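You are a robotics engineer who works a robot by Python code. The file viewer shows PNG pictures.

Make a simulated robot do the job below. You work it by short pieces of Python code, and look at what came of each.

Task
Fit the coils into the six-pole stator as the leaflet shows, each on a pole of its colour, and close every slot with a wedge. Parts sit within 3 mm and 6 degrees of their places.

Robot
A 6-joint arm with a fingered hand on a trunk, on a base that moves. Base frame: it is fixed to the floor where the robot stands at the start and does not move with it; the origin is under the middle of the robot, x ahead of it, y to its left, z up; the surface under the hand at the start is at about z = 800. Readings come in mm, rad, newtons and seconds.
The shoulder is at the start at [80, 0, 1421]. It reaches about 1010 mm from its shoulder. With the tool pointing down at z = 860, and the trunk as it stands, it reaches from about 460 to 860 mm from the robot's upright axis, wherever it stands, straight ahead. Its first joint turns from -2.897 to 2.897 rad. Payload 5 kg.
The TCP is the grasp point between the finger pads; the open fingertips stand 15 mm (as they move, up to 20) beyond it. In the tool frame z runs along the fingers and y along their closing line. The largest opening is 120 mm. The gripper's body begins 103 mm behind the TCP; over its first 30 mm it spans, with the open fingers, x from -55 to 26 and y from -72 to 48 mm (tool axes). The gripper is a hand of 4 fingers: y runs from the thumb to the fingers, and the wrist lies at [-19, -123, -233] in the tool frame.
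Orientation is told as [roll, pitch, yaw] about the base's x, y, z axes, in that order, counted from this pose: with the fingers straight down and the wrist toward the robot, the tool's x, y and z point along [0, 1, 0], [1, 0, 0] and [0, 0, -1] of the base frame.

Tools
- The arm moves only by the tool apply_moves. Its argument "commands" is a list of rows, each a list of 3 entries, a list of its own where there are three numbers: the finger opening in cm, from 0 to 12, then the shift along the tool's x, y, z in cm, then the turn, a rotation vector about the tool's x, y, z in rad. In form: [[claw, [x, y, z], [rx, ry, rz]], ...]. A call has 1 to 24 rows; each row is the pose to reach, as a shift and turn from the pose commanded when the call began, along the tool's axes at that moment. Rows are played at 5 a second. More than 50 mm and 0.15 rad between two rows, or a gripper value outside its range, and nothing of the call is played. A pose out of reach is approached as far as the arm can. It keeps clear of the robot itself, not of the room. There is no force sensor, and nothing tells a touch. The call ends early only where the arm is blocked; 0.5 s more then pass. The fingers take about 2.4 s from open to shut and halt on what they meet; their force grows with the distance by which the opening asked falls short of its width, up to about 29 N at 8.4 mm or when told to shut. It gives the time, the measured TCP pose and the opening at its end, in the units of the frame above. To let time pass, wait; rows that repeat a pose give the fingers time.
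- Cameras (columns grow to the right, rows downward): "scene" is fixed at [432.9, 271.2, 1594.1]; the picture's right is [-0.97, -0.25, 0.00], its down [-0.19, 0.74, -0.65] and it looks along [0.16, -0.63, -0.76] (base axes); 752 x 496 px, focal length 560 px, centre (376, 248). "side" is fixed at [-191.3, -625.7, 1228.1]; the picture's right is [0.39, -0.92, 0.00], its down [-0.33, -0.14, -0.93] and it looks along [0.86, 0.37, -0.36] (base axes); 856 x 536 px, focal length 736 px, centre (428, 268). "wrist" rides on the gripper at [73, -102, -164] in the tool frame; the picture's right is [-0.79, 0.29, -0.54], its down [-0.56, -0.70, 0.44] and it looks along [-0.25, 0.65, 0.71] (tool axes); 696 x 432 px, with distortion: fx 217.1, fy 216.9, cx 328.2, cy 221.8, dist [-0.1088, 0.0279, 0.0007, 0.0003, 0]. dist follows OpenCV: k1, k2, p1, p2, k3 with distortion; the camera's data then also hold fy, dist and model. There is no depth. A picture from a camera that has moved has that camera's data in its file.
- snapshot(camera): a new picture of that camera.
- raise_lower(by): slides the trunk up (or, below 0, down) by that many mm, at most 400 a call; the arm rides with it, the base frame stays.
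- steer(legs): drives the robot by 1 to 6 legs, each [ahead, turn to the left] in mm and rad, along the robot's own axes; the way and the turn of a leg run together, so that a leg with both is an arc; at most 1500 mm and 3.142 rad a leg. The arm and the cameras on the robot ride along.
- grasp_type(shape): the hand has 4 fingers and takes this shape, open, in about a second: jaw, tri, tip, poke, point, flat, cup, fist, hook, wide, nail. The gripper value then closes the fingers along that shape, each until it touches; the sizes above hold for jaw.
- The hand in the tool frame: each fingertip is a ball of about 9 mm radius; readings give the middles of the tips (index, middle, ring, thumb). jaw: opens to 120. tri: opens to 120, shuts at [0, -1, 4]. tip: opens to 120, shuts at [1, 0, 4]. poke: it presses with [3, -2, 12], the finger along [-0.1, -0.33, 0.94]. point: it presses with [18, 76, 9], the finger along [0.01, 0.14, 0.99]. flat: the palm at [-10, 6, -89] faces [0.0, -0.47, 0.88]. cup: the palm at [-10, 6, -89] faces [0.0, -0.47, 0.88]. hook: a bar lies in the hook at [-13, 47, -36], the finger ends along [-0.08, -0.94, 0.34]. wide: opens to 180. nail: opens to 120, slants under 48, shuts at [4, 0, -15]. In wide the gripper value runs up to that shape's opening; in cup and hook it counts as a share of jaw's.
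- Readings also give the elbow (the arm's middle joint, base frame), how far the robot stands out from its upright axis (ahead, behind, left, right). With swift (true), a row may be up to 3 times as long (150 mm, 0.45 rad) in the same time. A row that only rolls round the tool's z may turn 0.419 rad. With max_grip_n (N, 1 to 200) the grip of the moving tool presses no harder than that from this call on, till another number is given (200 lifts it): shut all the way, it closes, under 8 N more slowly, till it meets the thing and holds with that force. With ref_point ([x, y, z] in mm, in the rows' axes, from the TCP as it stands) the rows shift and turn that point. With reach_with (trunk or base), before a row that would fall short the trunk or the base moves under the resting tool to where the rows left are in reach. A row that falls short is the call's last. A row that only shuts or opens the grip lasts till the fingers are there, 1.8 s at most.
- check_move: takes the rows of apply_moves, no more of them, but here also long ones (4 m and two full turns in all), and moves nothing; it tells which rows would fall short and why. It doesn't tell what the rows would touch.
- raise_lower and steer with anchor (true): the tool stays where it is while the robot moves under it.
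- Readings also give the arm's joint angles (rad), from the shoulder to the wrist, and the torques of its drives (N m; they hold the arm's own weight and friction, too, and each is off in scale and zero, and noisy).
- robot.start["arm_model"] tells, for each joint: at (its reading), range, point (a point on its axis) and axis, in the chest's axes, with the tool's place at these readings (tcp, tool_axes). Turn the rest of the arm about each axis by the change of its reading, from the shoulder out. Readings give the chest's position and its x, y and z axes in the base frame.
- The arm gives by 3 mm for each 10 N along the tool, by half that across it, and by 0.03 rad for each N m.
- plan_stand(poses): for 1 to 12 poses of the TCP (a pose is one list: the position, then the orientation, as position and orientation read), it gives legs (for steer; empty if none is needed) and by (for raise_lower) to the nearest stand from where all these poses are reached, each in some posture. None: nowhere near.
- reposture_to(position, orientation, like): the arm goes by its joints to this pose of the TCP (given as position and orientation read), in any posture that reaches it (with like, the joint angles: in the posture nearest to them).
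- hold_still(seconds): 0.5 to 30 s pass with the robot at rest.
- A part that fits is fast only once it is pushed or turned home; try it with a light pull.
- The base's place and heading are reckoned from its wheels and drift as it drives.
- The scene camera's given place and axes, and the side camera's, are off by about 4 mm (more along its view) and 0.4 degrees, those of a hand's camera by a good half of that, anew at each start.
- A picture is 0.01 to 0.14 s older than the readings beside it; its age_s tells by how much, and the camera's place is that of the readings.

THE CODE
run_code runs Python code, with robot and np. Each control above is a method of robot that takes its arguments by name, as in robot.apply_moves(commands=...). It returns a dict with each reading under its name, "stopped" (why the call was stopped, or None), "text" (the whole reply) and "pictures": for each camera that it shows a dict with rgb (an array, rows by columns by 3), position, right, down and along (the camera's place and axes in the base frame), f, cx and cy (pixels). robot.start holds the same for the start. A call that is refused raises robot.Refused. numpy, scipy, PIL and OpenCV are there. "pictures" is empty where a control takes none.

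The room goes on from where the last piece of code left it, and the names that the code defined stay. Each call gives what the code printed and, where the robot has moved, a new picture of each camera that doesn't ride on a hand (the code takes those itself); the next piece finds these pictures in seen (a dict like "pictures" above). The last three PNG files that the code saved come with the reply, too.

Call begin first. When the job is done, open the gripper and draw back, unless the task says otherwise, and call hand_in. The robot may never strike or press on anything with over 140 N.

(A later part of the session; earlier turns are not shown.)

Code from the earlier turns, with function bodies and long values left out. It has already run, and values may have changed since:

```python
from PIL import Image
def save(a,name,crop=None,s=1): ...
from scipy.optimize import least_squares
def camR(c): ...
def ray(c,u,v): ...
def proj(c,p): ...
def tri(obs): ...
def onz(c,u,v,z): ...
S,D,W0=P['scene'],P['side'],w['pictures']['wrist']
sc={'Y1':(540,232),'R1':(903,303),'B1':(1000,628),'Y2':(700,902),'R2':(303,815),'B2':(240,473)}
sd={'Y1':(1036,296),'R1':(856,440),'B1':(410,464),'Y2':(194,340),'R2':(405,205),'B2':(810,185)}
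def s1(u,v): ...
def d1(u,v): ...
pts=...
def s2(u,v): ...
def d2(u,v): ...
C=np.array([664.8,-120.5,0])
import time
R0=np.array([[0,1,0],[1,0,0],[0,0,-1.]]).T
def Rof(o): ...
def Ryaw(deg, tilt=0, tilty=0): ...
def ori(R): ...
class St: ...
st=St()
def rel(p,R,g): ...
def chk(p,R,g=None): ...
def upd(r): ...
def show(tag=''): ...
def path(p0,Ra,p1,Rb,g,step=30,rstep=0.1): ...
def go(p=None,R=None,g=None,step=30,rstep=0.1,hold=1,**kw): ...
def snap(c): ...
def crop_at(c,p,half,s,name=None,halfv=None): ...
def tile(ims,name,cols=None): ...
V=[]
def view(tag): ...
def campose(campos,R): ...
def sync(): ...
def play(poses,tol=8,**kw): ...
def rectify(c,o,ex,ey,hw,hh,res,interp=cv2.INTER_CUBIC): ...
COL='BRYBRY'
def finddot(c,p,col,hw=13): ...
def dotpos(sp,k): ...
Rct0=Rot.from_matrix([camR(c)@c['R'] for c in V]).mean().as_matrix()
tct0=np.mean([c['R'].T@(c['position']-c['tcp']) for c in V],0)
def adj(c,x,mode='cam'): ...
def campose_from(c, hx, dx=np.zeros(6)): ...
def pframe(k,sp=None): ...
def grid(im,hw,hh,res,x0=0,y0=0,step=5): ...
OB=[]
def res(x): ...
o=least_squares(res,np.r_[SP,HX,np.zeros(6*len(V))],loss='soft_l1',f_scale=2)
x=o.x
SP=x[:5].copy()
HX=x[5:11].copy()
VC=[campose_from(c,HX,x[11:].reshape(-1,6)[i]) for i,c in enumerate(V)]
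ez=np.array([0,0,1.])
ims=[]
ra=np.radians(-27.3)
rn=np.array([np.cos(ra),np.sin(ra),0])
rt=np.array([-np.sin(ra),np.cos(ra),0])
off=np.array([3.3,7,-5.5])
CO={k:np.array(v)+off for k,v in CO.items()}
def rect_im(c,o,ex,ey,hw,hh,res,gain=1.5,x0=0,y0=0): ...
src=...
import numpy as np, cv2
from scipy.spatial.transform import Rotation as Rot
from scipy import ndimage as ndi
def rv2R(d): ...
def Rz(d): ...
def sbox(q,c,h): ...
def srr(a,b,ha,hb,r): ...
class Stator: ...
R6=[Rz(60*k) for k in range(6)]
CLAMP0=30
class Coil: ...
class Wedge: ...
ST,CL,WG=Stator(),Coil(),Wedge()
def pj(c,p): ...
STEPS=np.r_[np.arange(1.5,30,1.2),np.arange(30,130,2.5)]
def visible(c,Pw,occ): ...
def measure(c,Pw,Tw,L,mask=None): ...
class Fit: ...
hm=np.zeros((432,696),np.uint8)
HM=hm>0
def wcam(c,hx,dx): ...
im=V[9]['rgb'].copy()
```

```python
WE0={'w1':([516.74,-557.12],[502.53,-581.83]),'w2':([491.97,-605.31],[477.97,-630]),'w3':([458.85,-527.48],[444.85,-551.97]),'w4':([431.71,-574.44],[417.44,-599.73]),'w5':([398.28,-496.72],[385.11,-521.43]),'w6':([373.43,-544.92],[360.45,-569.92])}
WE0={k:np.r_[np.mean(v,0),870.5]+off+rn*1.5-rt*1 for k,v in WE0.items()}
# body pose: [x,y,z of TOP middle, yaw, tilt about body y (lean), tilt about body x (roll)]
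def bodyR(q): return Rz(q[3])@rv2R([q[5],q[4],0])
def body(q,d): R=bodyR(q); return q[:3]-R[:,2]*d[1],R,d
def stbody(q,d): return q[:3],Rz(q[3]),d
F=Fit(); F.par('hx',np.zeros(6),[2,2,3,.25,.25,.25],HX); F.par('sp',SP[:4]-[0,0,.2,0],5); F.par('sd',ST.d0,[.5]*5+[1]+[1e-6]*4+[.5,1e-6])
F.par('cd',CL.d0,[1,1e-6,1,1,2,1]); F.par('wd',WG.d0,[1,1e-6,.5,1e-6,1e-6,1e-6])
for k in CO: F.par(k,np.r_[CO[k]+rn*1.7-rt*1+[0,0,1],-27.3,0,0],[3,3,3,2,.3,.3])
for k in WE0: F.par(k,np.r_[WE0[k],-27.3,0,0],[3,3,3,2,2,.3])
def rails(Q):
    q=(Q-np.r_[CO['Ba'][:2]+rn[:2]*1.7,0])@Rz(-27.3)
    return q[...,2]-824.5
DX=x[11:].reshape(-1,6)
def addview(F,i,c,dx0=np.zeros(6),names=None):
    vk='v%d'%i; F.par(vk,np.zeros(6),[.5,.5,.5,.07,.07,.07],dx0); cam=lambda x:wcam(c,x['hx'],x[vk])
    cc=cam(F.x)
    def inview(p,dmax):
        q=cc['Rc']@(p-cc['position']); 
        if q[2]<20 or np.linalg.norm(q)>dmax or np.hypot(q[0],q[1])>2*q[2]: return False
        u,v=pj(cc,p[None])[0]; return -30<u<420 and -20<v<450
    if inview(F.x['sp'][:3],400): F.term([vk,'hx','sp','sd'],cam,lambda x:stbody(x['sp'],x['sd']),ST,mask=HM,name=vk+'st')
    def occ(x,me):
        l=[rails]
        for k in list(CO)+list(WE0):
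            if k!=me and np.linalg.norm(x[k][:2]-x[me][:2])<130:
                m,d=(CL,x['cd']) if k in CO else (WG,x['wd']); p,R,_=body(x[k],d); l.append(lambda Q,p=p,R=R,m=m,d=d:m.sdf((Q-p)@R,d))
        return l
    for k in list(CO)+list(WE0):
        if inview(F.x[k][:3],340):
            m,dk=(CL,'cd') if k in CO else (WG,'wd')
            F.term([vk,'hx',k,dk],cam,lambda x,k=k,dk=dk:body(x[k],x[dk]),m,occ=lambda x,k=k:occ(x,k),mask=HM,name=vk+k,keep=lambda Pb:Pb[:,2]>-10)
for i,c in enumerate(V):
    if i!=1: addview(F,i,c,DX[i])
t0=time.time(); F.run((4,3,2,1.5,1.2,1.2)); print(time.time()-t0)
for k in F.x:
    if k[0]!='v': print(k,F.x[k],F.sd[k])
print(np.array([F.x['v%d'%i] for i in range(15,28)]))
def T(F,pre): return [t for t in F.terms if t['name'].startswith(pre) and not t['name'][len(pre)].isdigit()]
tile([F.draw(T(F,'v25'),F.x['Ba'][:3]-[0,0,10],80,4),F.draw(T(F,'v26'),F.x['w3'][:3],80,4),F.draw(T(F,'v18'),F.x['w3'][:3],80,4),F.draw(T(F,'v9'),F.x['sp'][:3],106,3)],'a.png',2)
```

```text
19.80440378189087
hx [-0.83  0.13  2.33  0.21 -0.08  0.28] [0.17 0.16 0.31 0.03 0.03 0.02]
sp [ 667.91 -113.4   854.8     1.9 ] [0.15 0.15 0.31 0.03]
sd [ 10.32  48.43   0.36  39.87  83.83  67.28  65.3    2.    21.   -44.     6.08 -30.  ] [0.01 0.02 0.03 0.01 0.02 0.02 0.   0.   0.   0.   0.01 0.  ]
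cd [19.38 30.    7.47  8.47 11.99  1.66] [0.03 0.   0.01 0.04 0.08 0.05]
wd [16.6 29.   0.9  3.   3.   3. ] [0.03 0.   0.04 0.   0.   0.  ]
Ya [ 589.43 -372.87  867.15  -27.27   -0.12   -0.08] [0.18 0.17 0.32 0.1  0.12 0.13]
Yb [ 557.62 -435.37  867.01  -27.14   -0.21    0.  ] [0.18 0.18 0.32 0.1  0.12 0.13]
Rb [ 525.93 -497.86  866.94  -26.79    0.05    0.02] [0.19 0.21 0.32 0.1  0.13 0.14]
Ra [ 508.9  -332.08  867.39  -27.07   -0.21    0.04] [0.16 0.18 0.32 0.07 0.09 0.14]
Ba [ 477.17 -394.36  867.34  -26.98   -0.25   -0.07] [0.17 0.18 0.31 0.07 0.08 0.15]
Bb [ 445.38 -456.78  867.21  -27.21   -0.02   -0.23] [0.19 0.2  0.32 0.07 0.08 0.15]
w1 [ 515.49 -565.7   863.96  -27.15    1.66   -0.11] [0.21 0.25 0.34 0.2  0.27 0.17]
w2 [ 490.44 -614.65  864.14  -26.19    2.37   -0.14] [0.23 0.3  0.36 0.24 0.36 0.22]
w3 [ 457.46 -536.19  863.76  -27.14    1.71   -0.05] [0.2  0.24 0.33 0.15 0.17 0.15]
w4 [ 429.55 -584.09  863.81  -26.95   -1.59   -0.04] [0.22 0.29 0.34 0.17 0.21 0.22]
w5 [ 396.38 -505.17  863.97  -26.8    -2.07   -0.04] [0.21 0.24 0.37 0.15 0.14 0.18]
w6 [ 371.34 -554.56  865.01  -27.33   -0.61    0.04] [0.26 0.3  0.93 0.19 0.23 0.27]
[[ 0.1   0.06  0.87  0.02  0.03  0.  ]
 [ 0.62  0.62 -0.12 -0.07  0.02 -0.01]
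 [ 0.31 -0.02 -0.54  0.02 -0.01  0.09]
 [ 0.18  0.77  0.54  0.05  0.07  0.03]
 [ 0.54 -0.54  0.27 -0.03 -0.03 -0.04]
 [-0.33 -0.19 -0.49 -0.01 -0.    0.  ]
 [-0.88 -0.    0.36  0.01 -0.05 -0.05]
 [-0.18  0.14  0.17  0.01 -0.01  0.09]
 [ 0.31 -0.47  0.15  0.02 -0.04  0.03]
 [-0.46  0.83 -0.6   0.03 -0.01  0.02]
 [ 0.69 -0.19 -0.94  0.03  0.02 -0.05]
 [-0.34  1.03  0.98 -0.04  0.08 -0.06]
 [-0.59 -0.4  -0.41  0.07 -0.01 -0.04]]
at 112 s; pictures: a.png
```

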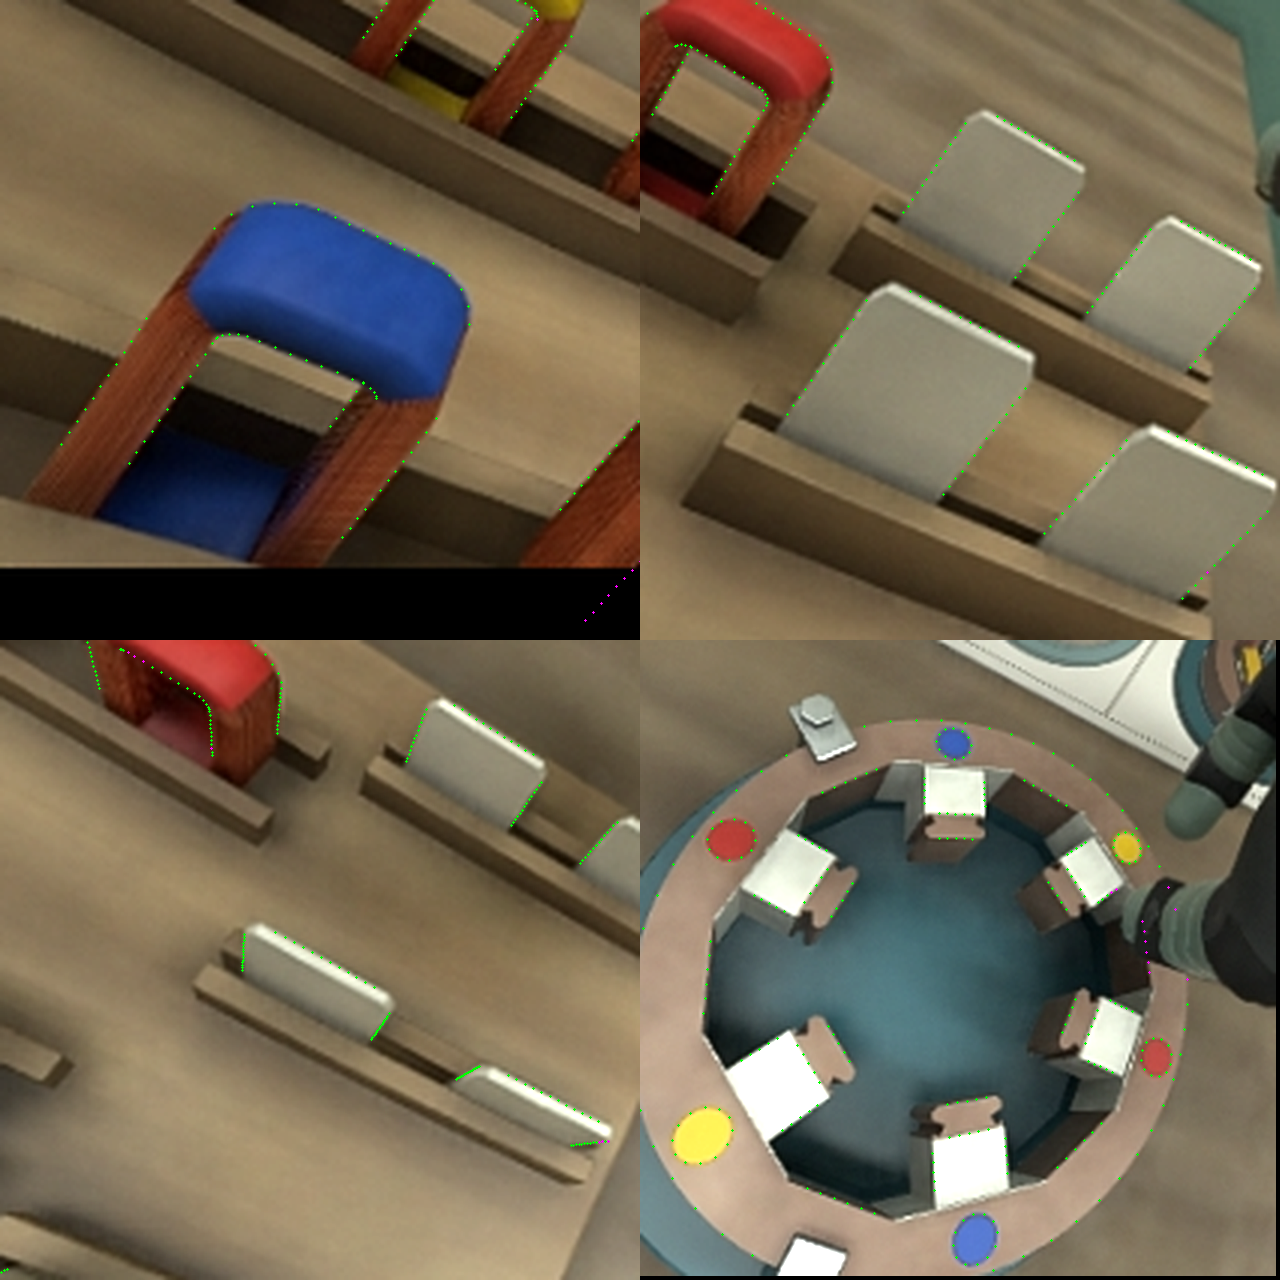

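```python
G={k:v.copy() for k,v in F.x.items() if k[0]!='v'}; HX=G['hx'].copy(); SP=np.r_[G['sp'],75]
VC=[wcam(c,HX,F.x.get('v%d'%i,np.zeros(6))) for i,c in enumerate(V)]
def fcam(c,base,e):
    d=dict(c); Rc=rv2R(e[3:6])@camR(base); d['position']=np.array(base['position'])+e[:3]; d['Rc']=Rc; d['right'],d['down'],d['along']=Rc; return d
FX={}
ims=[]
for nm,c,pts_,f_ in (('scene',S,sc,s2),('side',D,sd,d2)):
    order=['B2','R2','Y2','B1','R1','Y1']
    ob=[(dotpos(SP,k),np.array(f_(*pts_[n])[1:])) for k,n in enumerate(order)]
    for k in CO:
        kk='c'+k[0]+'_'+k[1]; a,b=pts[kk]; ob.append((G[k][:3]-[0,0,1],np.array((s1(*a) if nm=='scene' else d1(*b))[1:])))
    o=least_squares(lambda e:np.r_[np.concatenate([pj(fcam(c,c,e),p[None])[0]-uv for p,uv in ob]),e[:3]/8,e[3:]/0.8],np.zeros(6)); print(o.x,np.abs(o.fun).max())
    F2=Fit(); F2.par('e',np.zeros(6),[6,6,6,.5,.5,.5],o.x); cam=lambda x,c=c:fcam(c,c,x['e'])
    F2.term(['e'],cam,lambda x:stbody(G['sp'],G['sd']),ST,name='st')
    for k in list(CO)+list(WE0):
        m,d=(CL,G['cd']) if k in CO else (WG,G['wd'])
        F2.par(k,G[k],[.2,.2,.2,.1,.2,.1]); F2.term(['e',k],cam,lambda x,k=k,d=d:body(x[k],d),m,occ=lambda x:[rails],name=k,keep=lambda Pb:Pb[:,2]>-8)
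    F2.run((2,1.5,1.2,1.2)); print(nm,F2.x['e'],F2.sd['e'],F2.stats()); FX[nm]=F2.x['e'].copy()
    ims+= [F2.draw(F2.terms,G['sp'][:3],70,4),F2.draw(F2.terms,G['Bb'][:3]+[20,-40,-20],140,2)]
tile(ims,'a.png',2)
BASE={'scene':S,'side':D}
def fc(nm,c=None): return fcam(snap(nm) if c is None else c,BASE[nm],FX[nm])
Sc,Dc=fc('scene',S),fc('side',D)
for k in ('board1','board2','rail'):
    a,b=pts[k]; print(k,tri([(Sc,)+s1(*a)[1:],(Dc,)+d1(*b)[1:]]))
```

```text
[ 1.53  4.42 -0.52  0.22  0.17  0.34] 0.5521161645800376
scene [ 1.48  1.8  -0.92  0.37  0.22  0.2 ] [0.92 0.77 1.06 0.08 0.05 0.04] [('st', 282, 0.08), ('Ya', 71, 0.23), ('Yb', 61, 0.07), ('Rb', 64, 0.15), ('Ra', 61, 0.15), ('Ba', 64, 0.12), ('Bb', 62, 0.17), ('w1', 39, 0.09), ('w2', 40, 0.16), ('w3', 37, 0.13), ('w4', 37, 0.12), ('w5', 40, 0.18), ('w6', 36, 0.31)]
[-0.02  0.38  3.17  0.27  0.19  0.23] 0.6192222472992057
side [-1.02 -0.29  1.86  0.17  0.21  0.18] [0.56 0.44 0.63 0.03 0.04 0.03] [('st', 271, 0.19), ('Ya', 80, 0.2), ('Yb', 79, 0.21), ('Rb', 79, 0.23), ('Ra', 74, 0.19), ('Ba', 79, 0.24), ('Bb', 79, 0.28), ('w1', 40, 0.14), ('w2', 40, 0.12), ('w3', 40, 0.17), ('w4', 38, 0.12), ('w5', 36, 0.21), ('w6', 40, 0.11)]
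board1 (array([ 480.8 , -269.44,  807.07]), [np.float64(0.9), np.float64(0.9)])
board2 (array([ 327.66, -570.01,  806.72]), [np.float64(0.0), np.float64(0.0)])
rail (array([ 511.5 , -299.83,  822.77]), [np.float64(0.2), np.float64(0.2)])
at 112 s; pictures: a.png
```

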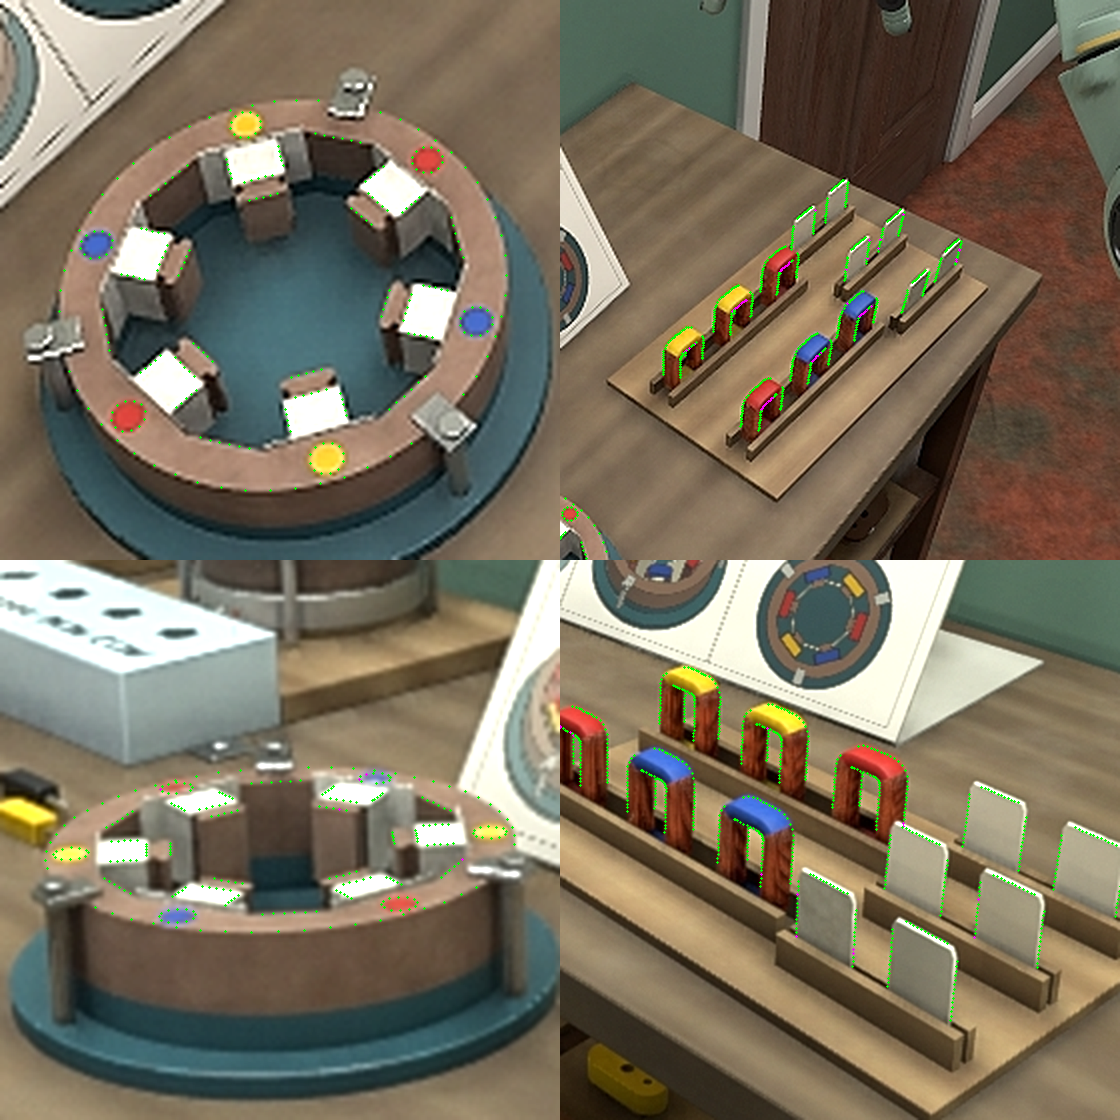

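```python
PLACED={}   # name -> pose of parts in the stator
RACK={k:G[k].copy() for k in list(CO)+list(WE0)}
G['cd'][1]=30.2; G['wd'][1]=28.6
def md(k): return (WG,G['wd']) if k[0]=='w' else (CL,G['cd'])
def sdf_of(k,q):
    m,d=md(k); p,R,_=body(q,d); return lambda Q:m.sdf((Q-p)@R,d)
st_sdf=lambda Q:ST.sdf((Q-G['sp'][:3])@Rz(G['sp'][3]),G['sd'])
def wview():
    c=snap('wrist'); c['tcp']=st.m.copy(); c['R']=st.mR.copy(); c['tips']=np.array(st.r['fingertips']); return c
def add_static(F,c,extra_occ=lambda x:[],mask=None,vk='v'):
    F.par(vk,np.zeros(6),[.5,.5,.5,.07,.07,.07]); cam=lambda x:wcam(c,HX,x[vk]); mask=HM if mask is None else mask
    if np.linalg.norm(c['tcp']-G['sp'][:3])<200:
        F.term([vk],cam,lambda x:stbody(G['sp'],G['sd']),ST,occ=lambda x:[sdf_of(k,q) for k,q in PLACED.items()]+extra_occ(x),mask=mask,name='w_st')
    else:
        cc=cam(F.x)
        for k,q in RACK.items():
            qq=cc['Rc']@(q[:3]-cc['position'])
            if qq[2]>20 and np.linalg.norm(qq)<330 and np.hypot(qq[0],qq[1])<2*qq[2]:
                if k not in F.x: F.par(k,q,[.15,.15,.1,.1,.15,.1])
                F.term([vk,k],cam,lambda x,k=k:body(x[k],md(k)[1]),md(k)[0],occ=lambda x,k=k:[rails]+[sdf_of(j,RACK[j]) for j in RACK if j!=k and np.linalg.norm(RACK[j][:2]-RACK[k][:2])<130]+extra_occ(x),mask=mask,name='w_'+k,keep=lambda Pb:Pb[:,2]>-10)
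    return cam
def locate():
    c=wview(); F=Fit(); cam=add_static(F,c); F.run((2.5,1.5,1.2)); cc=cam(F.x); st.F=F; return cc['tp'],cc['tR']
upd(robot.grasp_type(shape='tri')); go(g=3.0)
go([668,-113,915],Ryaw(61.9),hold=2)
p0=st.p.copy()
for d in [(0,0,0),(0,0,0),(.5,0,0),(1,0,0),(1.5,0,0),(2,0,0),(3,0,0),(2.5,0,0),(2,0,0),(1,0,0),(0,0,0),(0,1,0),(0,2,0),(0,1,0),(0,0,0),(0,0,-1),(0,0,-2),(0,0,-5),(0,0,-10),(0,0,-9),(0,0,-5)]:
    go(p0+d,hold=2); p,R=locate(); print(d,'read-cmd',st.m-st.p,'cam-cmd',p-st.p,np.degrees(Rot.from_matrix(R@st.R.T).as_rotvec()),st.r['chest position'])
print(st.F.sd)
```

```text
(0, 0, 0) read-cmd [ 0.  -0.6 -3. ] cam-cmd [-0.91 -0.32 -2.84] [-0.19  0.06 -0.11] [0.1, -1.3, 1422.2]
(0, 0, 0) read-cmd [ 0.  -0.6 -3. ] cam-cmd [-0.93 -0.31 -2.85] [-0.19  0.06 -0.1 ] [0.1, -1.3, 1422.2]
(0.5, 0, 0) read-cmd [-1.8  0.  -3.9] cam-cmd [-0.96  0.45 -3.08] [-0.2   0.02 -0.12] [0.1, -1.2, 1422.2]
(1, 0, 0) read-cmd [-1.2 -0.6 -1.7] cam-cmd [-1.48  0.26 -2.13] [-0.19  0.04 -0.11] [0.1, -1.3, 1422.2]
(1.5, 0, 0) read-cmd [-1.1  1.2 -3.1] cam-cmd [-0.92  0.61 -2.51] [-0.2   0.04 -0.11] [0.2, -1.3, 1422.2]
(2, 0, 0) read-cmd [-1.7  1.2 -2.9] cam-cmd [-1.41  0.55 -2.31] [-0.21  0.04 -0.11] [0.1, -1.3, 1422.2]
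(3, 0, 0) read-cmd [-1.4  2.6 -1.2] cam-cmd [-0.9   0.89 -1.67] [-0.24  0.04 -0.11] [0.2, -1.3, 1422.2]
(2.5, 0, 0) read-cmd [-0.9  2.6 -1.1] cam-cmd [-0.43  0.9  -1.59] [-0.25  0.04 -0.11] [0.1, -1.3, 1422.2]
(2, 0, 0) read-cmd [-0.5  2.6 -1.2] cam-cmd [ 0.04  0.91 -1.65] [-0.24  0.04 -0.11] [0.1, -1.3, 1422.2]
(1, 0, 0) read-cmd [-0.7  1.4 -1. ] cam-cmd [-0.84  0.29 -1.71] [-0.23  0.04 -0.12] [0.1, -1.3, 1422.2]
(0, 0, 0) read-cmd [-0.8  0.3 -1.7] cam-cmd [-0.9   1.02 -0.93] [-0.2   0.04 -0.12] [0.1, -1.3, 1422.2]
(0, 1, 0) read-cmd [-1.7  0.2 -1.3] cam-cmd [-1.03  0.91 -1.09] [-0.2   0.04 -0.11] [0.1, -1.3, 1422.2]
(0, 2, 0) read-cmd [ 0.   0.9 -1.7] cam-cmd [-0.22  1.09 -1.36] [-0.21  0.05 -0.11] [0.1, -1.3, 1422.2]
(0, 1, 0) read-cmd [-0.3  1.4 -0.3] cam-cmd [ 0.02  0.99 -1.31] [-0.22  0.05 -0.12] [0.1, -1.4, 1422.2]
(0, 0, 0) read-cmd [-1.2  0.5 -2.1] cam-cmd [-0.6   0.64 -1.54] [-0.19  0.04 -0.11] [0.1, -1.3, 1422.2]
(0, 0, -1) read-cmd [-0.8  1.7 -2.4] cam-cmd [-0.5   0.72 -1.66] [-0.21  0.03 -0.11] [0.1, -1.3, 1422.2]
(0, 0, -2) read-cmd [-0.8  0.2 -1.6] cam-cmd [-0.54  0.65 -1.72] [-0.2   0.04 -0.11] [0.1, -1.3, 1422.2]
(0, 0, -5) read-cmd [ 0.  -0.7 -1.8] cam-cmd [-0.47  0.57 -1.96] [-0.17  0.06 -0.09] [0.1, -1.3, 1422.2]
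(0, 0, -10) read-cmd [-0.4  1.5 -1.2] cam-cmd [-0.46  1.5  -1.33] [-0.2   0.05 -0.09] [0.1, -1.3, 1422.2]
(0, 0, -9) read-cmd [-0.3  1.3 -2.2] cam-cmd [-0.39  1.37 -2.37] [-0.21  0.06 -0.1 ] [0.1, -1.3, 1422.2]
(0, 0, -5) read-cmd [-1.   0.5 -2.1] cam-cmd [-0.49  1.39 -2.42] [-0.19  0.05 -0.12] [0.1, -1.3, 1422.2]
{'v': array([0.07, 0.07, 0.12, 0.06, 0.06, 0.04])}
at 133 s; pictures: scene, side
```

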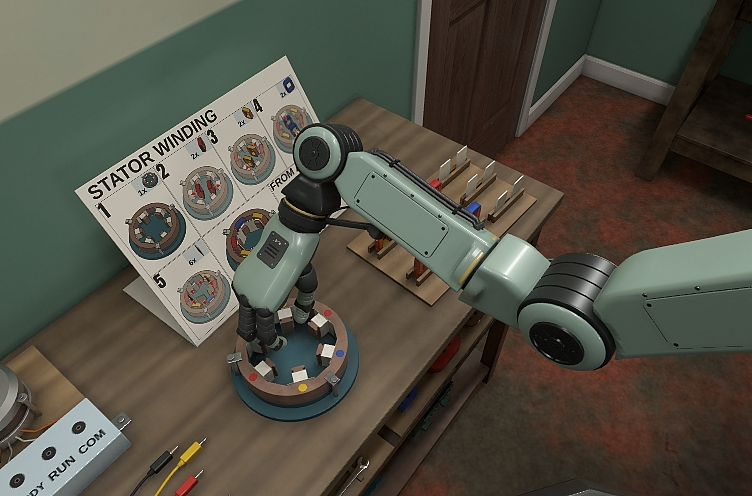

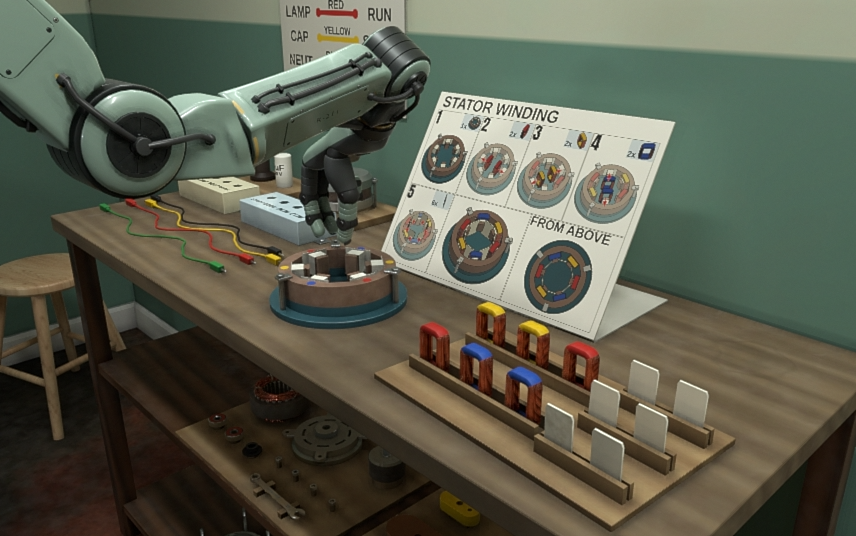

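```python
st.b=np.array([-.6,.7,-1.6]); st.rb=np.array([-.2,0,-.1])
def rdeg(R): return np.degrees(Rot.from_matrix(R).as_rotvec())
def gob(p,R=None,**kw):
    if R is not None: st.tR=R
    st.tp=np.array(p,float); return go(st.tp-st.b,rv2R(-st.rb)@st.tR,**kw)
def servo(p,R,tol=(0.35,0.35,0.5),n=6,loc=None,verbose=False,**kw):
    loc=loc or locate
    for i in range(n):
        gob(p,R,hold=2,**kw); pm,Rm=loc(); e=pm-p; er=rdeg(Rm@R.T); et=R.T@e
        if verbose: print('  servo',et,er)
        if np.all(np.abs(et)<tol) and np.abs(er).max()<0.35: break
        if np.linalg.norm(e)>8: raise RuntimeError('far off %s'%e)
        if i<n-1: st.b=st.b+e*(0.9 if i==0 else 0.6); st.rb=st.rb+er*0.7
    st.lp,st.lR=pm,Rm; print('servo',i+1,'err(tool)',et,er,'bias',st.b); return pm,Rm
def tips_overlay(c,p,R,tips,centre,half,sc,extra=()):
    u,v=pj(c,np.array([centre],float))[0]; u0,v0=int(u-half),int(v-half)
    im=np.array(Image.fromarray(c['rgb']).crop((u0,v0,u0+2*half,v0+2*half)).resize((2*half*sc,2*half*sc),Image.LANCZOS)); im=np.clip(im*1.4,0,255).astype(np.uint8)
    for t in tips:
        if t[2]<-30: continue
        w_=p+R@np.array(t); d=w_-c['position']; d/=np.linalg.norm(d); a=np.cross(d,[0,0,1.]);a/=np.linalg.norm(a);b=np.cross(d,a)
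        an=np.radians(np.arange(0,360,15)); 
        for q in pj(c,w_+9*(np.cos(an)[:,None]*a+np.sin(an)[:,None]*b)): cv2.circle(im,(int((q[0]-u0+.5)*sc),int((q[1]-v0+.5)*sc)),1,(0,255,255),-1)
    return Image.fromarray(im)
go([640,-200,940],Ryaw(10))
q=RACK['Ra']; R=Ryaw(q[3])
gob(q[:3]+[0,0,60],R); p,Rm=servo(q[:3]+R@[0.4,0.6,0]+[0,0,22],R,verbose=True)
cw=st.F.terms[0]['cam'](st.F.x); print(st.F.stats(),st.r['fingertips'])
tile([tips_overlay(cw,p,Rm,st.r['fingertips'],p,48,5),tips_overlay(fc('side'),p,Rm,st.r['fingertips'],p,40,6),tips_overlay(fc('scene'),p,Rm,st.r['fingertips'],p,30,8)],'a.png')
```

```text
servo [ 0.39 -2.04  0.69] [ 0.19 -0.1  -0.03]
  servo [ 0.11  1.14 -0.71] [ 0.23 -0.15 -0.01]
  servo [-0.52  0.02 -0.69] [-0.28 -0.21 -0.09]
  servo [-0.83  0.2  -0.52] [0.24 0.4  0.  ]
  servo [0.24 0.57 0.67] [-0.27 -0.18 -0.06]
  servo [ 0.28  0.45 -0.64] [-0.24 -0.16 -0.05]
servo 6 err(tool) [ 0.28  0.45 -0.64] [-0.24 -0.16 -0.05] bias [-1.32  0.79 -1.48]
[('w_Ya', 42, 0.26), ('w_Yb', 0, None), ('w_Ra', 43, 0.07), ('w_Ba', 13, 0.71), ('w_Bb', 62, 0.13)] [[10.9, 24.8, 5.7], [-12.5, 24.2, 4.6], [-33.3, -8.9, -64.8], [-0.3, -25.8, 3.7]]
at 142 s; pictures: scene, side, a.png
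```

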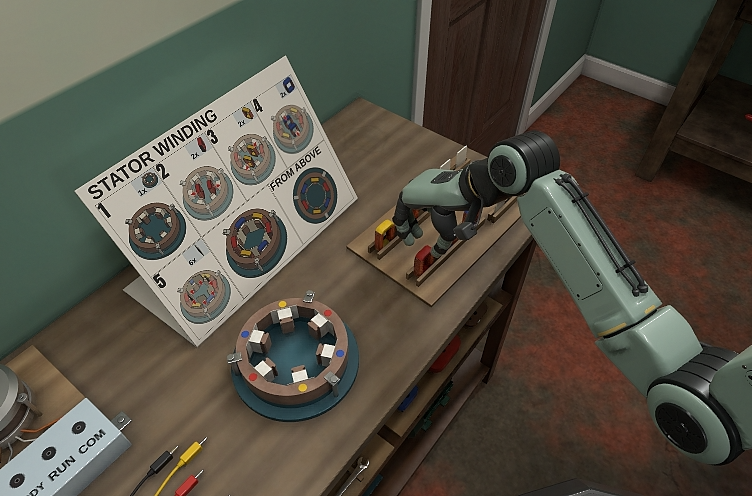

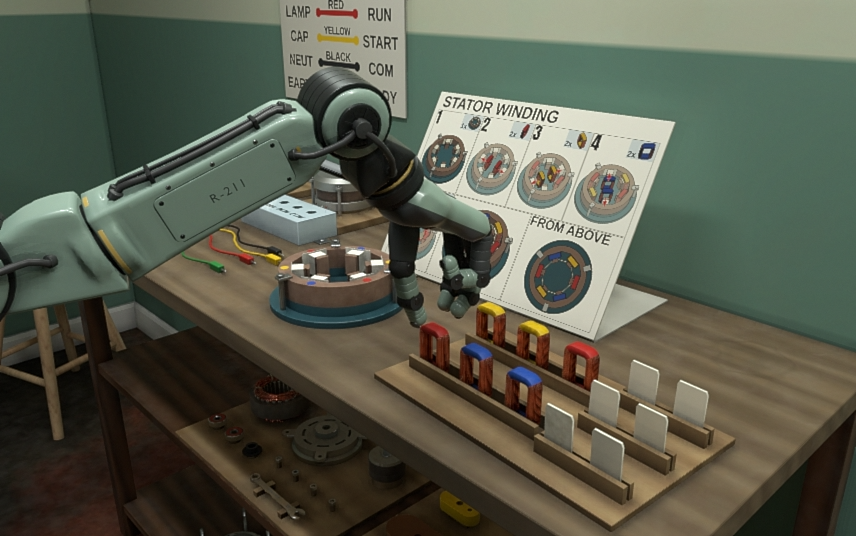

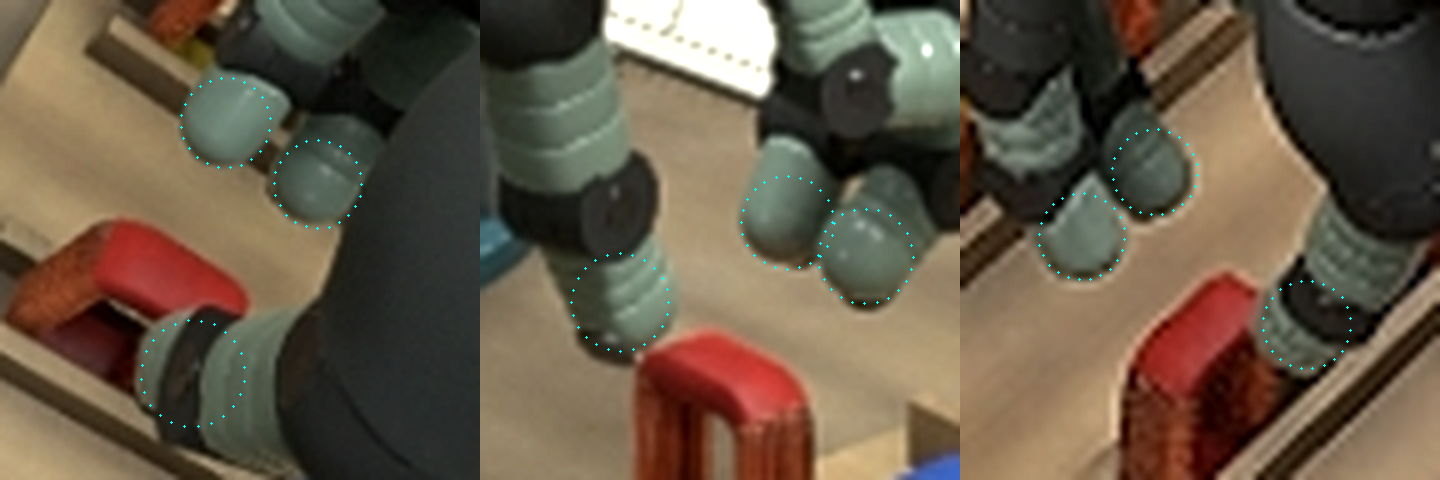

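```python
def servo(p,R,tol=(0.5,0.5,0.6),n=6,loc=None,verbose=False,**kw):
    loc=loc or locate; p=np.array(p,float)
    for i in range(n):
        gob(p,R,hold=2,**kw); pm,Rm=loc(); e=pm-p; er=rdeg(Rm@R.T); et=R.T@e
        if verbose: print('  servo',et,er)
        if np.all(np.abs(et)<tol) and np.abs(er).max()<0.6: break
        if np.linalg.norm(e)>8: raise RuntimeError('far off %s'%e)
        if i<n-1:
            st.b=st.b+e*(0.8 if i==0 else 0.5)
            if np.abs(er).max()>=0.6: st.rb=st.rb+er*0.7
    st.lp,st.lR=pm,Rm; print('servo',i+1,'err(tool)',et,er,'bias',st.b); return pm,Rm
HM0=HM.copy()
hm=np.zeros((432,696),np.uint8)
cv2.fillPoly(hm,[np.array([(310,246),(318,228),(340,205),(372,172),(400,155),(696,150),(696,432),(540,432),(520,372),(440,290),(400,300),(358,324),(335,318),(302,304),(302,278),(335,272),(335,266),(316,260)])],1)
HM=hm>0
p,Rm=servo(q[:3]+R@[0.4,0.6,0]+[0,0,-0.2],R,step=8,n=3,verbose=True)
go(g=0.0,hold=3,max_grip_n=15); show(); print(st.r['fingertips'])
gob(st.tp+[0,0,25],step=5); gob(st.tp+[0,0,45],step=15); show(); print(st.r['fingertips'])
cw=wcam(wview(),HX,np.zeros(6)); p,Rm=st.m,st.mR
tile([tips_overlay(cw,p,Rm,st.r['fingertips'],p-[0,0,20],48,5),tips_overlay(fc('side'),p,Rm,st.r['fingertips'],p-[0,0,20],48,5),tips_overlay(fc('scene'),p,Rm,st.r['fingertips'],p-[0,0,20],30,8)],'a.png')
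```

```text
servo [-0.24  0.67  0.08] [ 0.29 -0.09  0.32]
  servo [-0.05  0.79  0.2 ] [0.13 0.04 0.2 ]
  servo [ 0.74  0.2  -0.77] [0.12 0.07 0.19]
servo 3 err(tool) [ 0.74  0.2  -0.77] [0.12 0.07 0.19] bias [-0.59  0.17 -1.64]
 t 146.4 pos [ 510.2 -330.4  867.6] err [-0.    1.77 -1.23] rerr(deg) [ 0.03 -0.11 -0.03] open 9.6 stop None
[[10.0, 13.1, 4.8], [-11.2, 13.8, 4.3], [-32.6, -8.0, -74.2], [1.3, -14.5, 2.5]]
 t 149.0 pos [ 508.9 -329.7  937.2] err [-1.3   2.47 -1.63] rerr(deg) [-0.08 -0.19 -0.03] open 9.6 stop None
[[10.0, 13.1, 4.8], [-11.2, 13.8, 4.3], [-32.5, -4.1, -78.1], [1.3, -14.5, 2.5]]
at 149 s; pictures: scene, side, a.png
```

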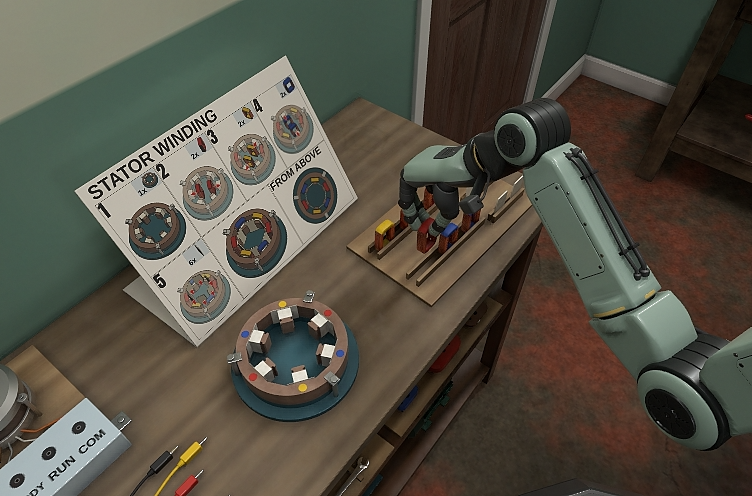

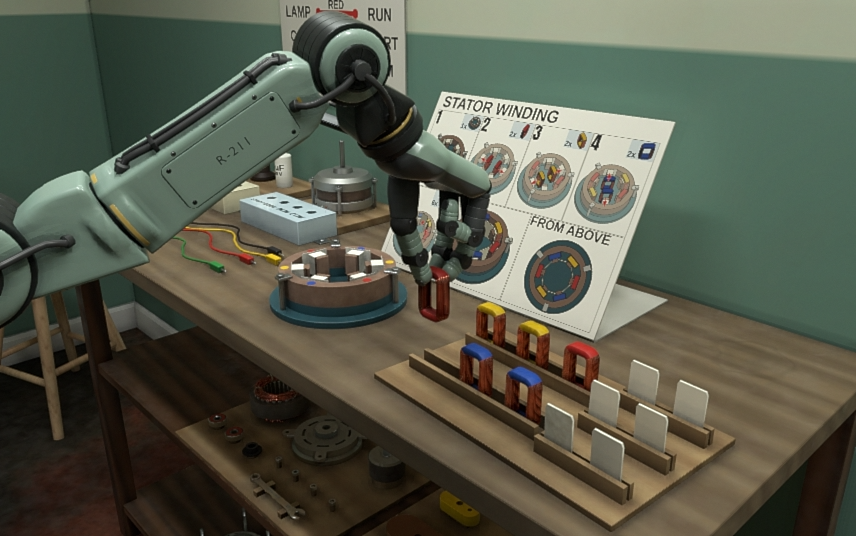

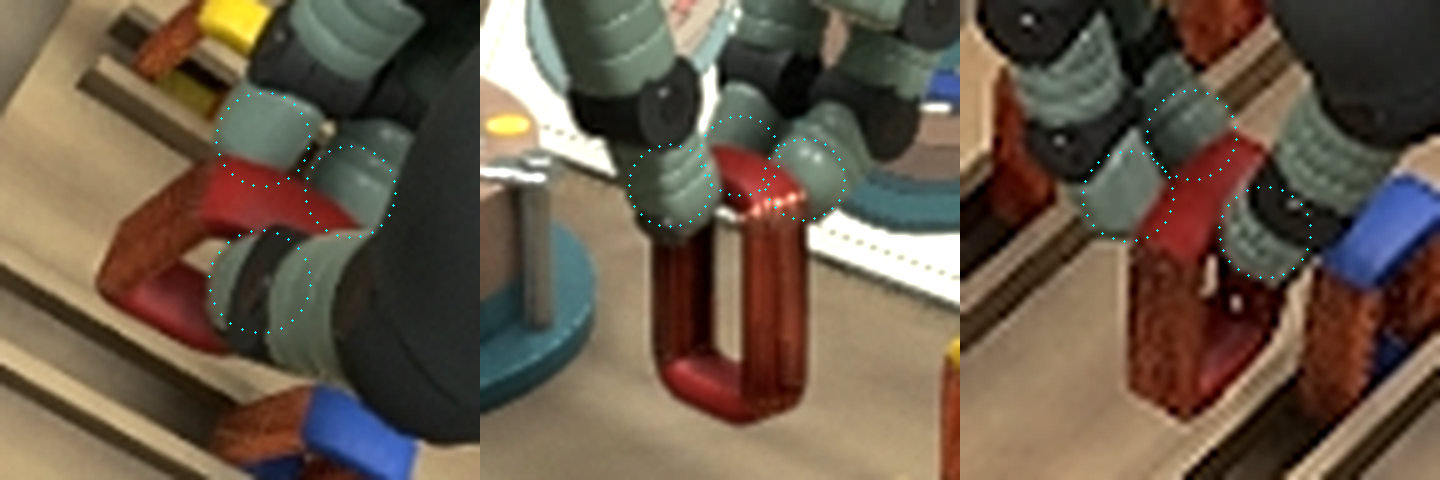

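```python
del RACK['Ra']
def scap(Q,a,b,r):
    ab=b-a; t=np.clip(((Q-a)@ab)/(ab@ab),0,1); return np.linalg.norm(Q-a-t[...,None]*ab,axis=-1)-r
def hand_sdf(p,R,tips):
    def f(Q):
        q=(Q-p)@R; d=np.full(q.shape[:-1],1e3)
        for j,t in enumerate(tips):
            t=np.array(t)
            if t[2]<-30: continue
            if j==3: a=t+[0,-13,-28]; d=np.minimum(d,np.minimum(scap(q,t,a,11),scap(q,a,a+[0,-15,-50],14)))
            else: a=t+[0,17,-19]; d=np.minimum(d,np.minimum(scap(q,t,a,10),scap(q,a,a+[0,15,-50],12)))
        return np.minimum(d,scap(q,np.array([-15,0,-80.]),np.array([-15,-60,-170.]),42))
    return f
def held_body(c,dx,h,d):
    Rt=rv2R(dx[3:])@c['R']; pt=c['tcp']+dx[:3]; Hf=Rt@R0; Rb=Hf@bodyR(h); return pt+Hf@h[:3]-Rb[:,2]*d[1],Rb,d
def held_world(p,R,h):
    Hf=R@R0; Rb=Hf@bodyR(h); top=p+Hf@h[:3]; yaw=np.degrees(np.arctan2(Rb[1,0],Rb[0,0])); e=rdeg(Rz(-yaw)@Rb); return np.r_[top,yaw,e[1],e[0]]
def grab3(cams=('scene','side')):
    return dict(w=wview(),**{n:fc(n) for n in cams})
def fit_held(shots,k,h0,hs=(1.5,1.5,1.5,2,3,2),Ls=(3,2,1.5,1.2,1.2),freed=None):
    m,d=md(k); F=Fit(); F.par('h',h0,hs); F.par('d',d,1e-6 if freed is None else freed)
    for i,sh in enumerate(shots):
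        c=sh['w']; vk='v%d'%i
        def hocc(x,c=c,vk=vk): return [hand_sdf(c['tcp']+x[vk][:3],c['R'],c['tips'])]
        def pocc(x,c=c,vk=vk):
            p,R,_=held_body(c,x[vk],x['h'],x['d']); return [lambda Q:m.sdf((Q-p)@R,d)-1.5]
        cam=add_static(F,c,extra_occ=pocc,vk=vk)
        env=lambda x:[st_sdf,rails if c['tcp'][1]<-250 else st_sdf]+[sdf_of(j,q) for j,q in PLACED.items()]
        bd=lambda x,c=c,vk=vk:held_body(c,x[vk],x['h'],x['d'])
        F.term([vk,'h','d'],cam,bd,m,occ=lambda x,hocc=hocc,env=env:hocc(x)+env(x),mask=HMH,name='%d_wrist'%i)
        for n in ('scene','side'):
            if n in sh:
                ek='e%d%s'%(i,n); F.par(ek,np.zeros(3),0.15)
                def fcm(x,cc=sh[n],ek=ek): d_=dict(cc); d_['position']=cc['position']+x[ek]; return d_
                F.term([vk,'h','d',ek],fcm,bd,m,occ=lambda x,hocc=hocc,env=env:hocc(x)+env(x),name='%d_%s'%(i,n))
    F.run(Ls); st.F=F; c=shots[-1]['w']; cc=wcam(c,HX,F.x['v%d'%(len(shots)-1)]); st.lp,st.lR=cc['tp'],cc['tR']
    return F
def draw_held(F,i,name='a.png'):
    ims=[]
    for n,half,sc_ in (('wrist',48,5),('side',40,6),('scene',30,8)):
        ts=[t for t in F.terms if t['name']=='%d_%s'%(i,n)]
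        if ts: ims.append(F.draw(ts,ts[0]['body'](F.x)[0]+[0,0,8],half,sc_))
    if name: tile(ims,name)
    return ims
hm=np.zeros((432,696),np.uint8)
cv2.fillPoly(hm,[np.array([(345,205),(372,172),(400,155),(696,150),(696,432),(540,432),(520,372),(440,290),(400,300),(358,320),(335,305),(335,266)])],1)
HMH=hm>0
sh0=grab3()
gob([600,-230,950],Ryaw(0)); gob([668,-113,945],Ryaw(20),hold=2); sh1=grab3()
gob([668,-113,935],Ryaw(61.9),hold=2); sh2=grab3()
for shs in ([sh0],[sh1],[sh2],[sh0,sh1,sh2]):
    F=fit_held(shs,'Ra',np.zeros(6),freed=[1e-6,1,1e-6,1e-6,1e-6,1e-6]); print(F.x['h'],F.sd['h'],F.x['d'][1])
print(F.stats()); H=F.x['h'].copy()
tile(draw_held(F,1,None)+draw_held(F,2,None),'a.png',3)
```

```text
[-0.35 -0.66  0.19  2.26  1.41 -2.02] [0.22 0.19 0.34 0.23 0.19 0.27] 29.71784049704016
[-1.71 -1.05 -1.24  1.25 -1.39 -0.33] [0.29 0.32 0.33 0.57 0.42 0.63] 29.157064285032607
[ 2.78  0.43 -0.55 -1.24  5.76  0.72] [0.39 0.38 0.4  0.65 0.58 0.63] 29.232104912408563
[-0.15 -0.78 -0.13  2.18  1.45 -1.99] [0.15 0.15 0.21 0.2  0.17 0.24] 29.69393608660098
[('w_Ya', 42, 0.14), ('w_Ba', 22, 0.11), ('0_wrist', 67, 0.09), ('0_scene', 78, 0.14), ('0_side', 107, 0.2), ('w_st', 196, 0.07), ('1_wrist', 30, 0.35), ('1_scene', 39, 0.53), ('1_side', 39, 0.36), ('w_st', 208, 0.08), ('2_wrist', 14, 0.73), ('2_scene', 7, 0.6), ('2_side', 41, 0.48)]
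at 154 s; pictures: scene, side, a.png
```

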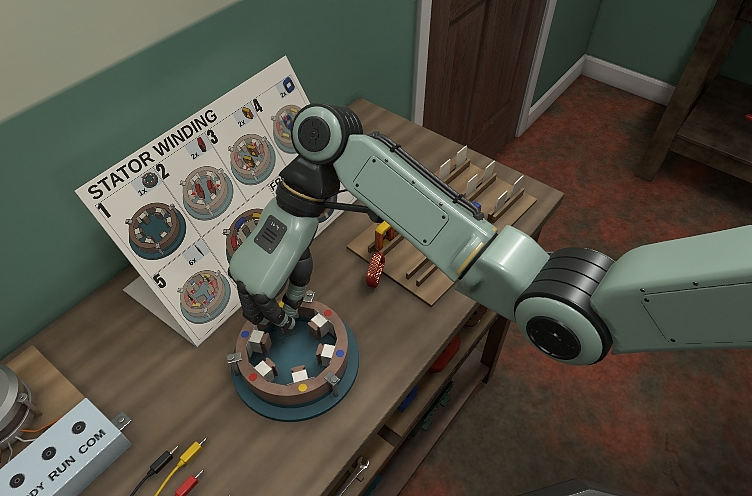

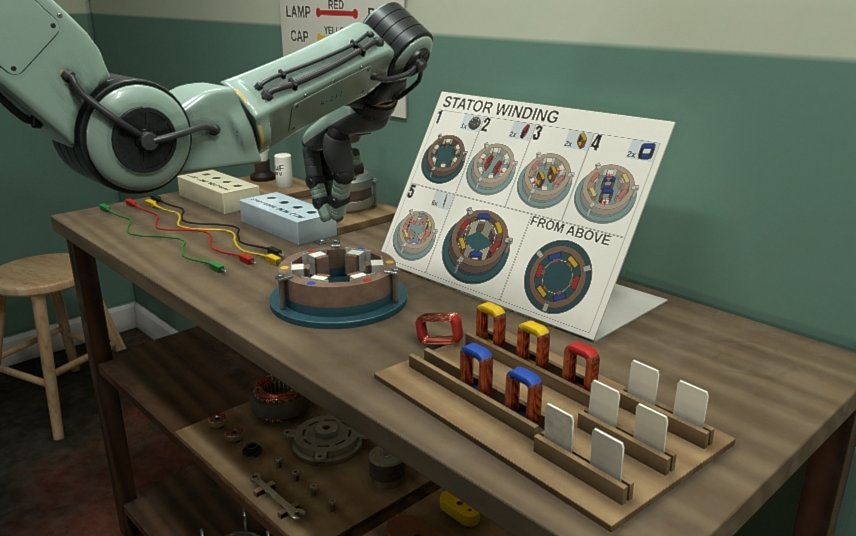

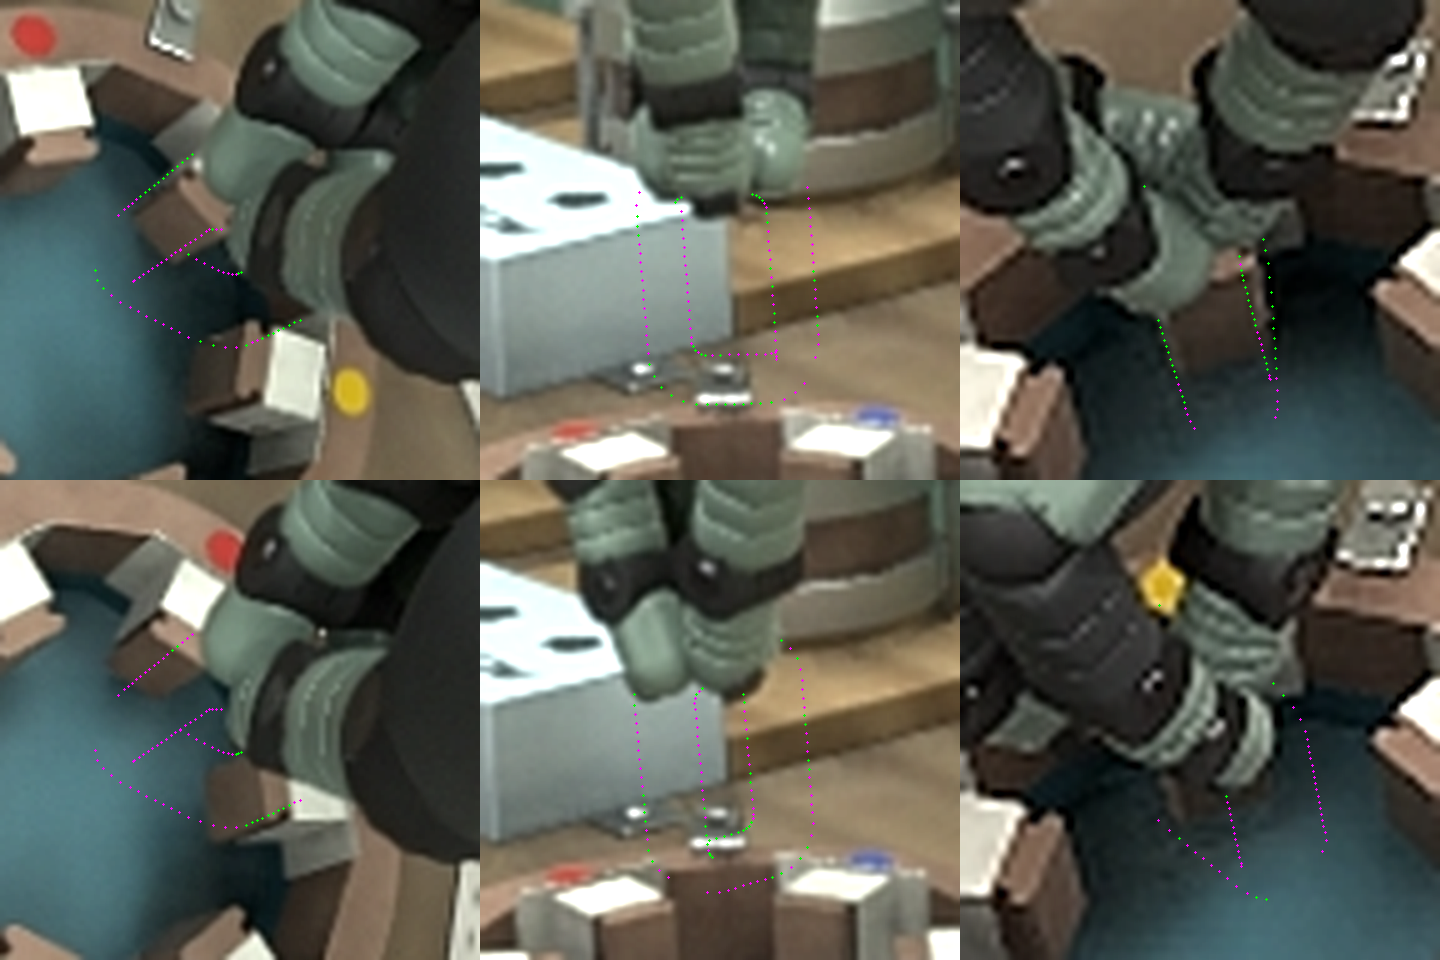

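```python
print(sh0['w']['tips'],sh1['w']['tips'],st.r['opening'])
F=fit_held([sh0],'Ra',np.zeros(6),freed=[1e-6,1,1e-6,1e-6,1e-6,1e-6]); ims=draw_held(F,0,None)
go(g=3.0)
gob([640,-300,960],Ryaw(-10)); gob([640,-360,915],Ryaw(-27),hold=2); shA=grab3()
gob([600,-400,915],Ryaw(-70),hold=2); shB=grab3()
pc=tri([(Sc,375,270),(Dc,438,329)]); print(pc)
ims+=[crop_at(wcam(shA['w'],HX,np.zeros(6)),pc[0],60,4),crop_at(wcam(shB['w'],HX,np.zeros(6)),pc[0],60,4),crop_at(sh2['side'],pc[0],40,6)]
tile(ims,'a.png',3)
```

```text
[[ 10.   13.1   4.8]
 [-11.2  13.8   4.3]
 [-32.5  -4.1 -78.1]
 [  1.3 -14.5   2.5]] [[ 11.    4.8   5. ]
 [-11.7   3.9   3.3]
 [-32.6  -5.3 -78.4]
 [  0.1  -5.    1.1]] 0.0
(array([ 588.1 , -304.06,  823.44]), [np.float64(0.3), np.float64(0.3)])
at 162 s; pictures: scene, side, a.png
```

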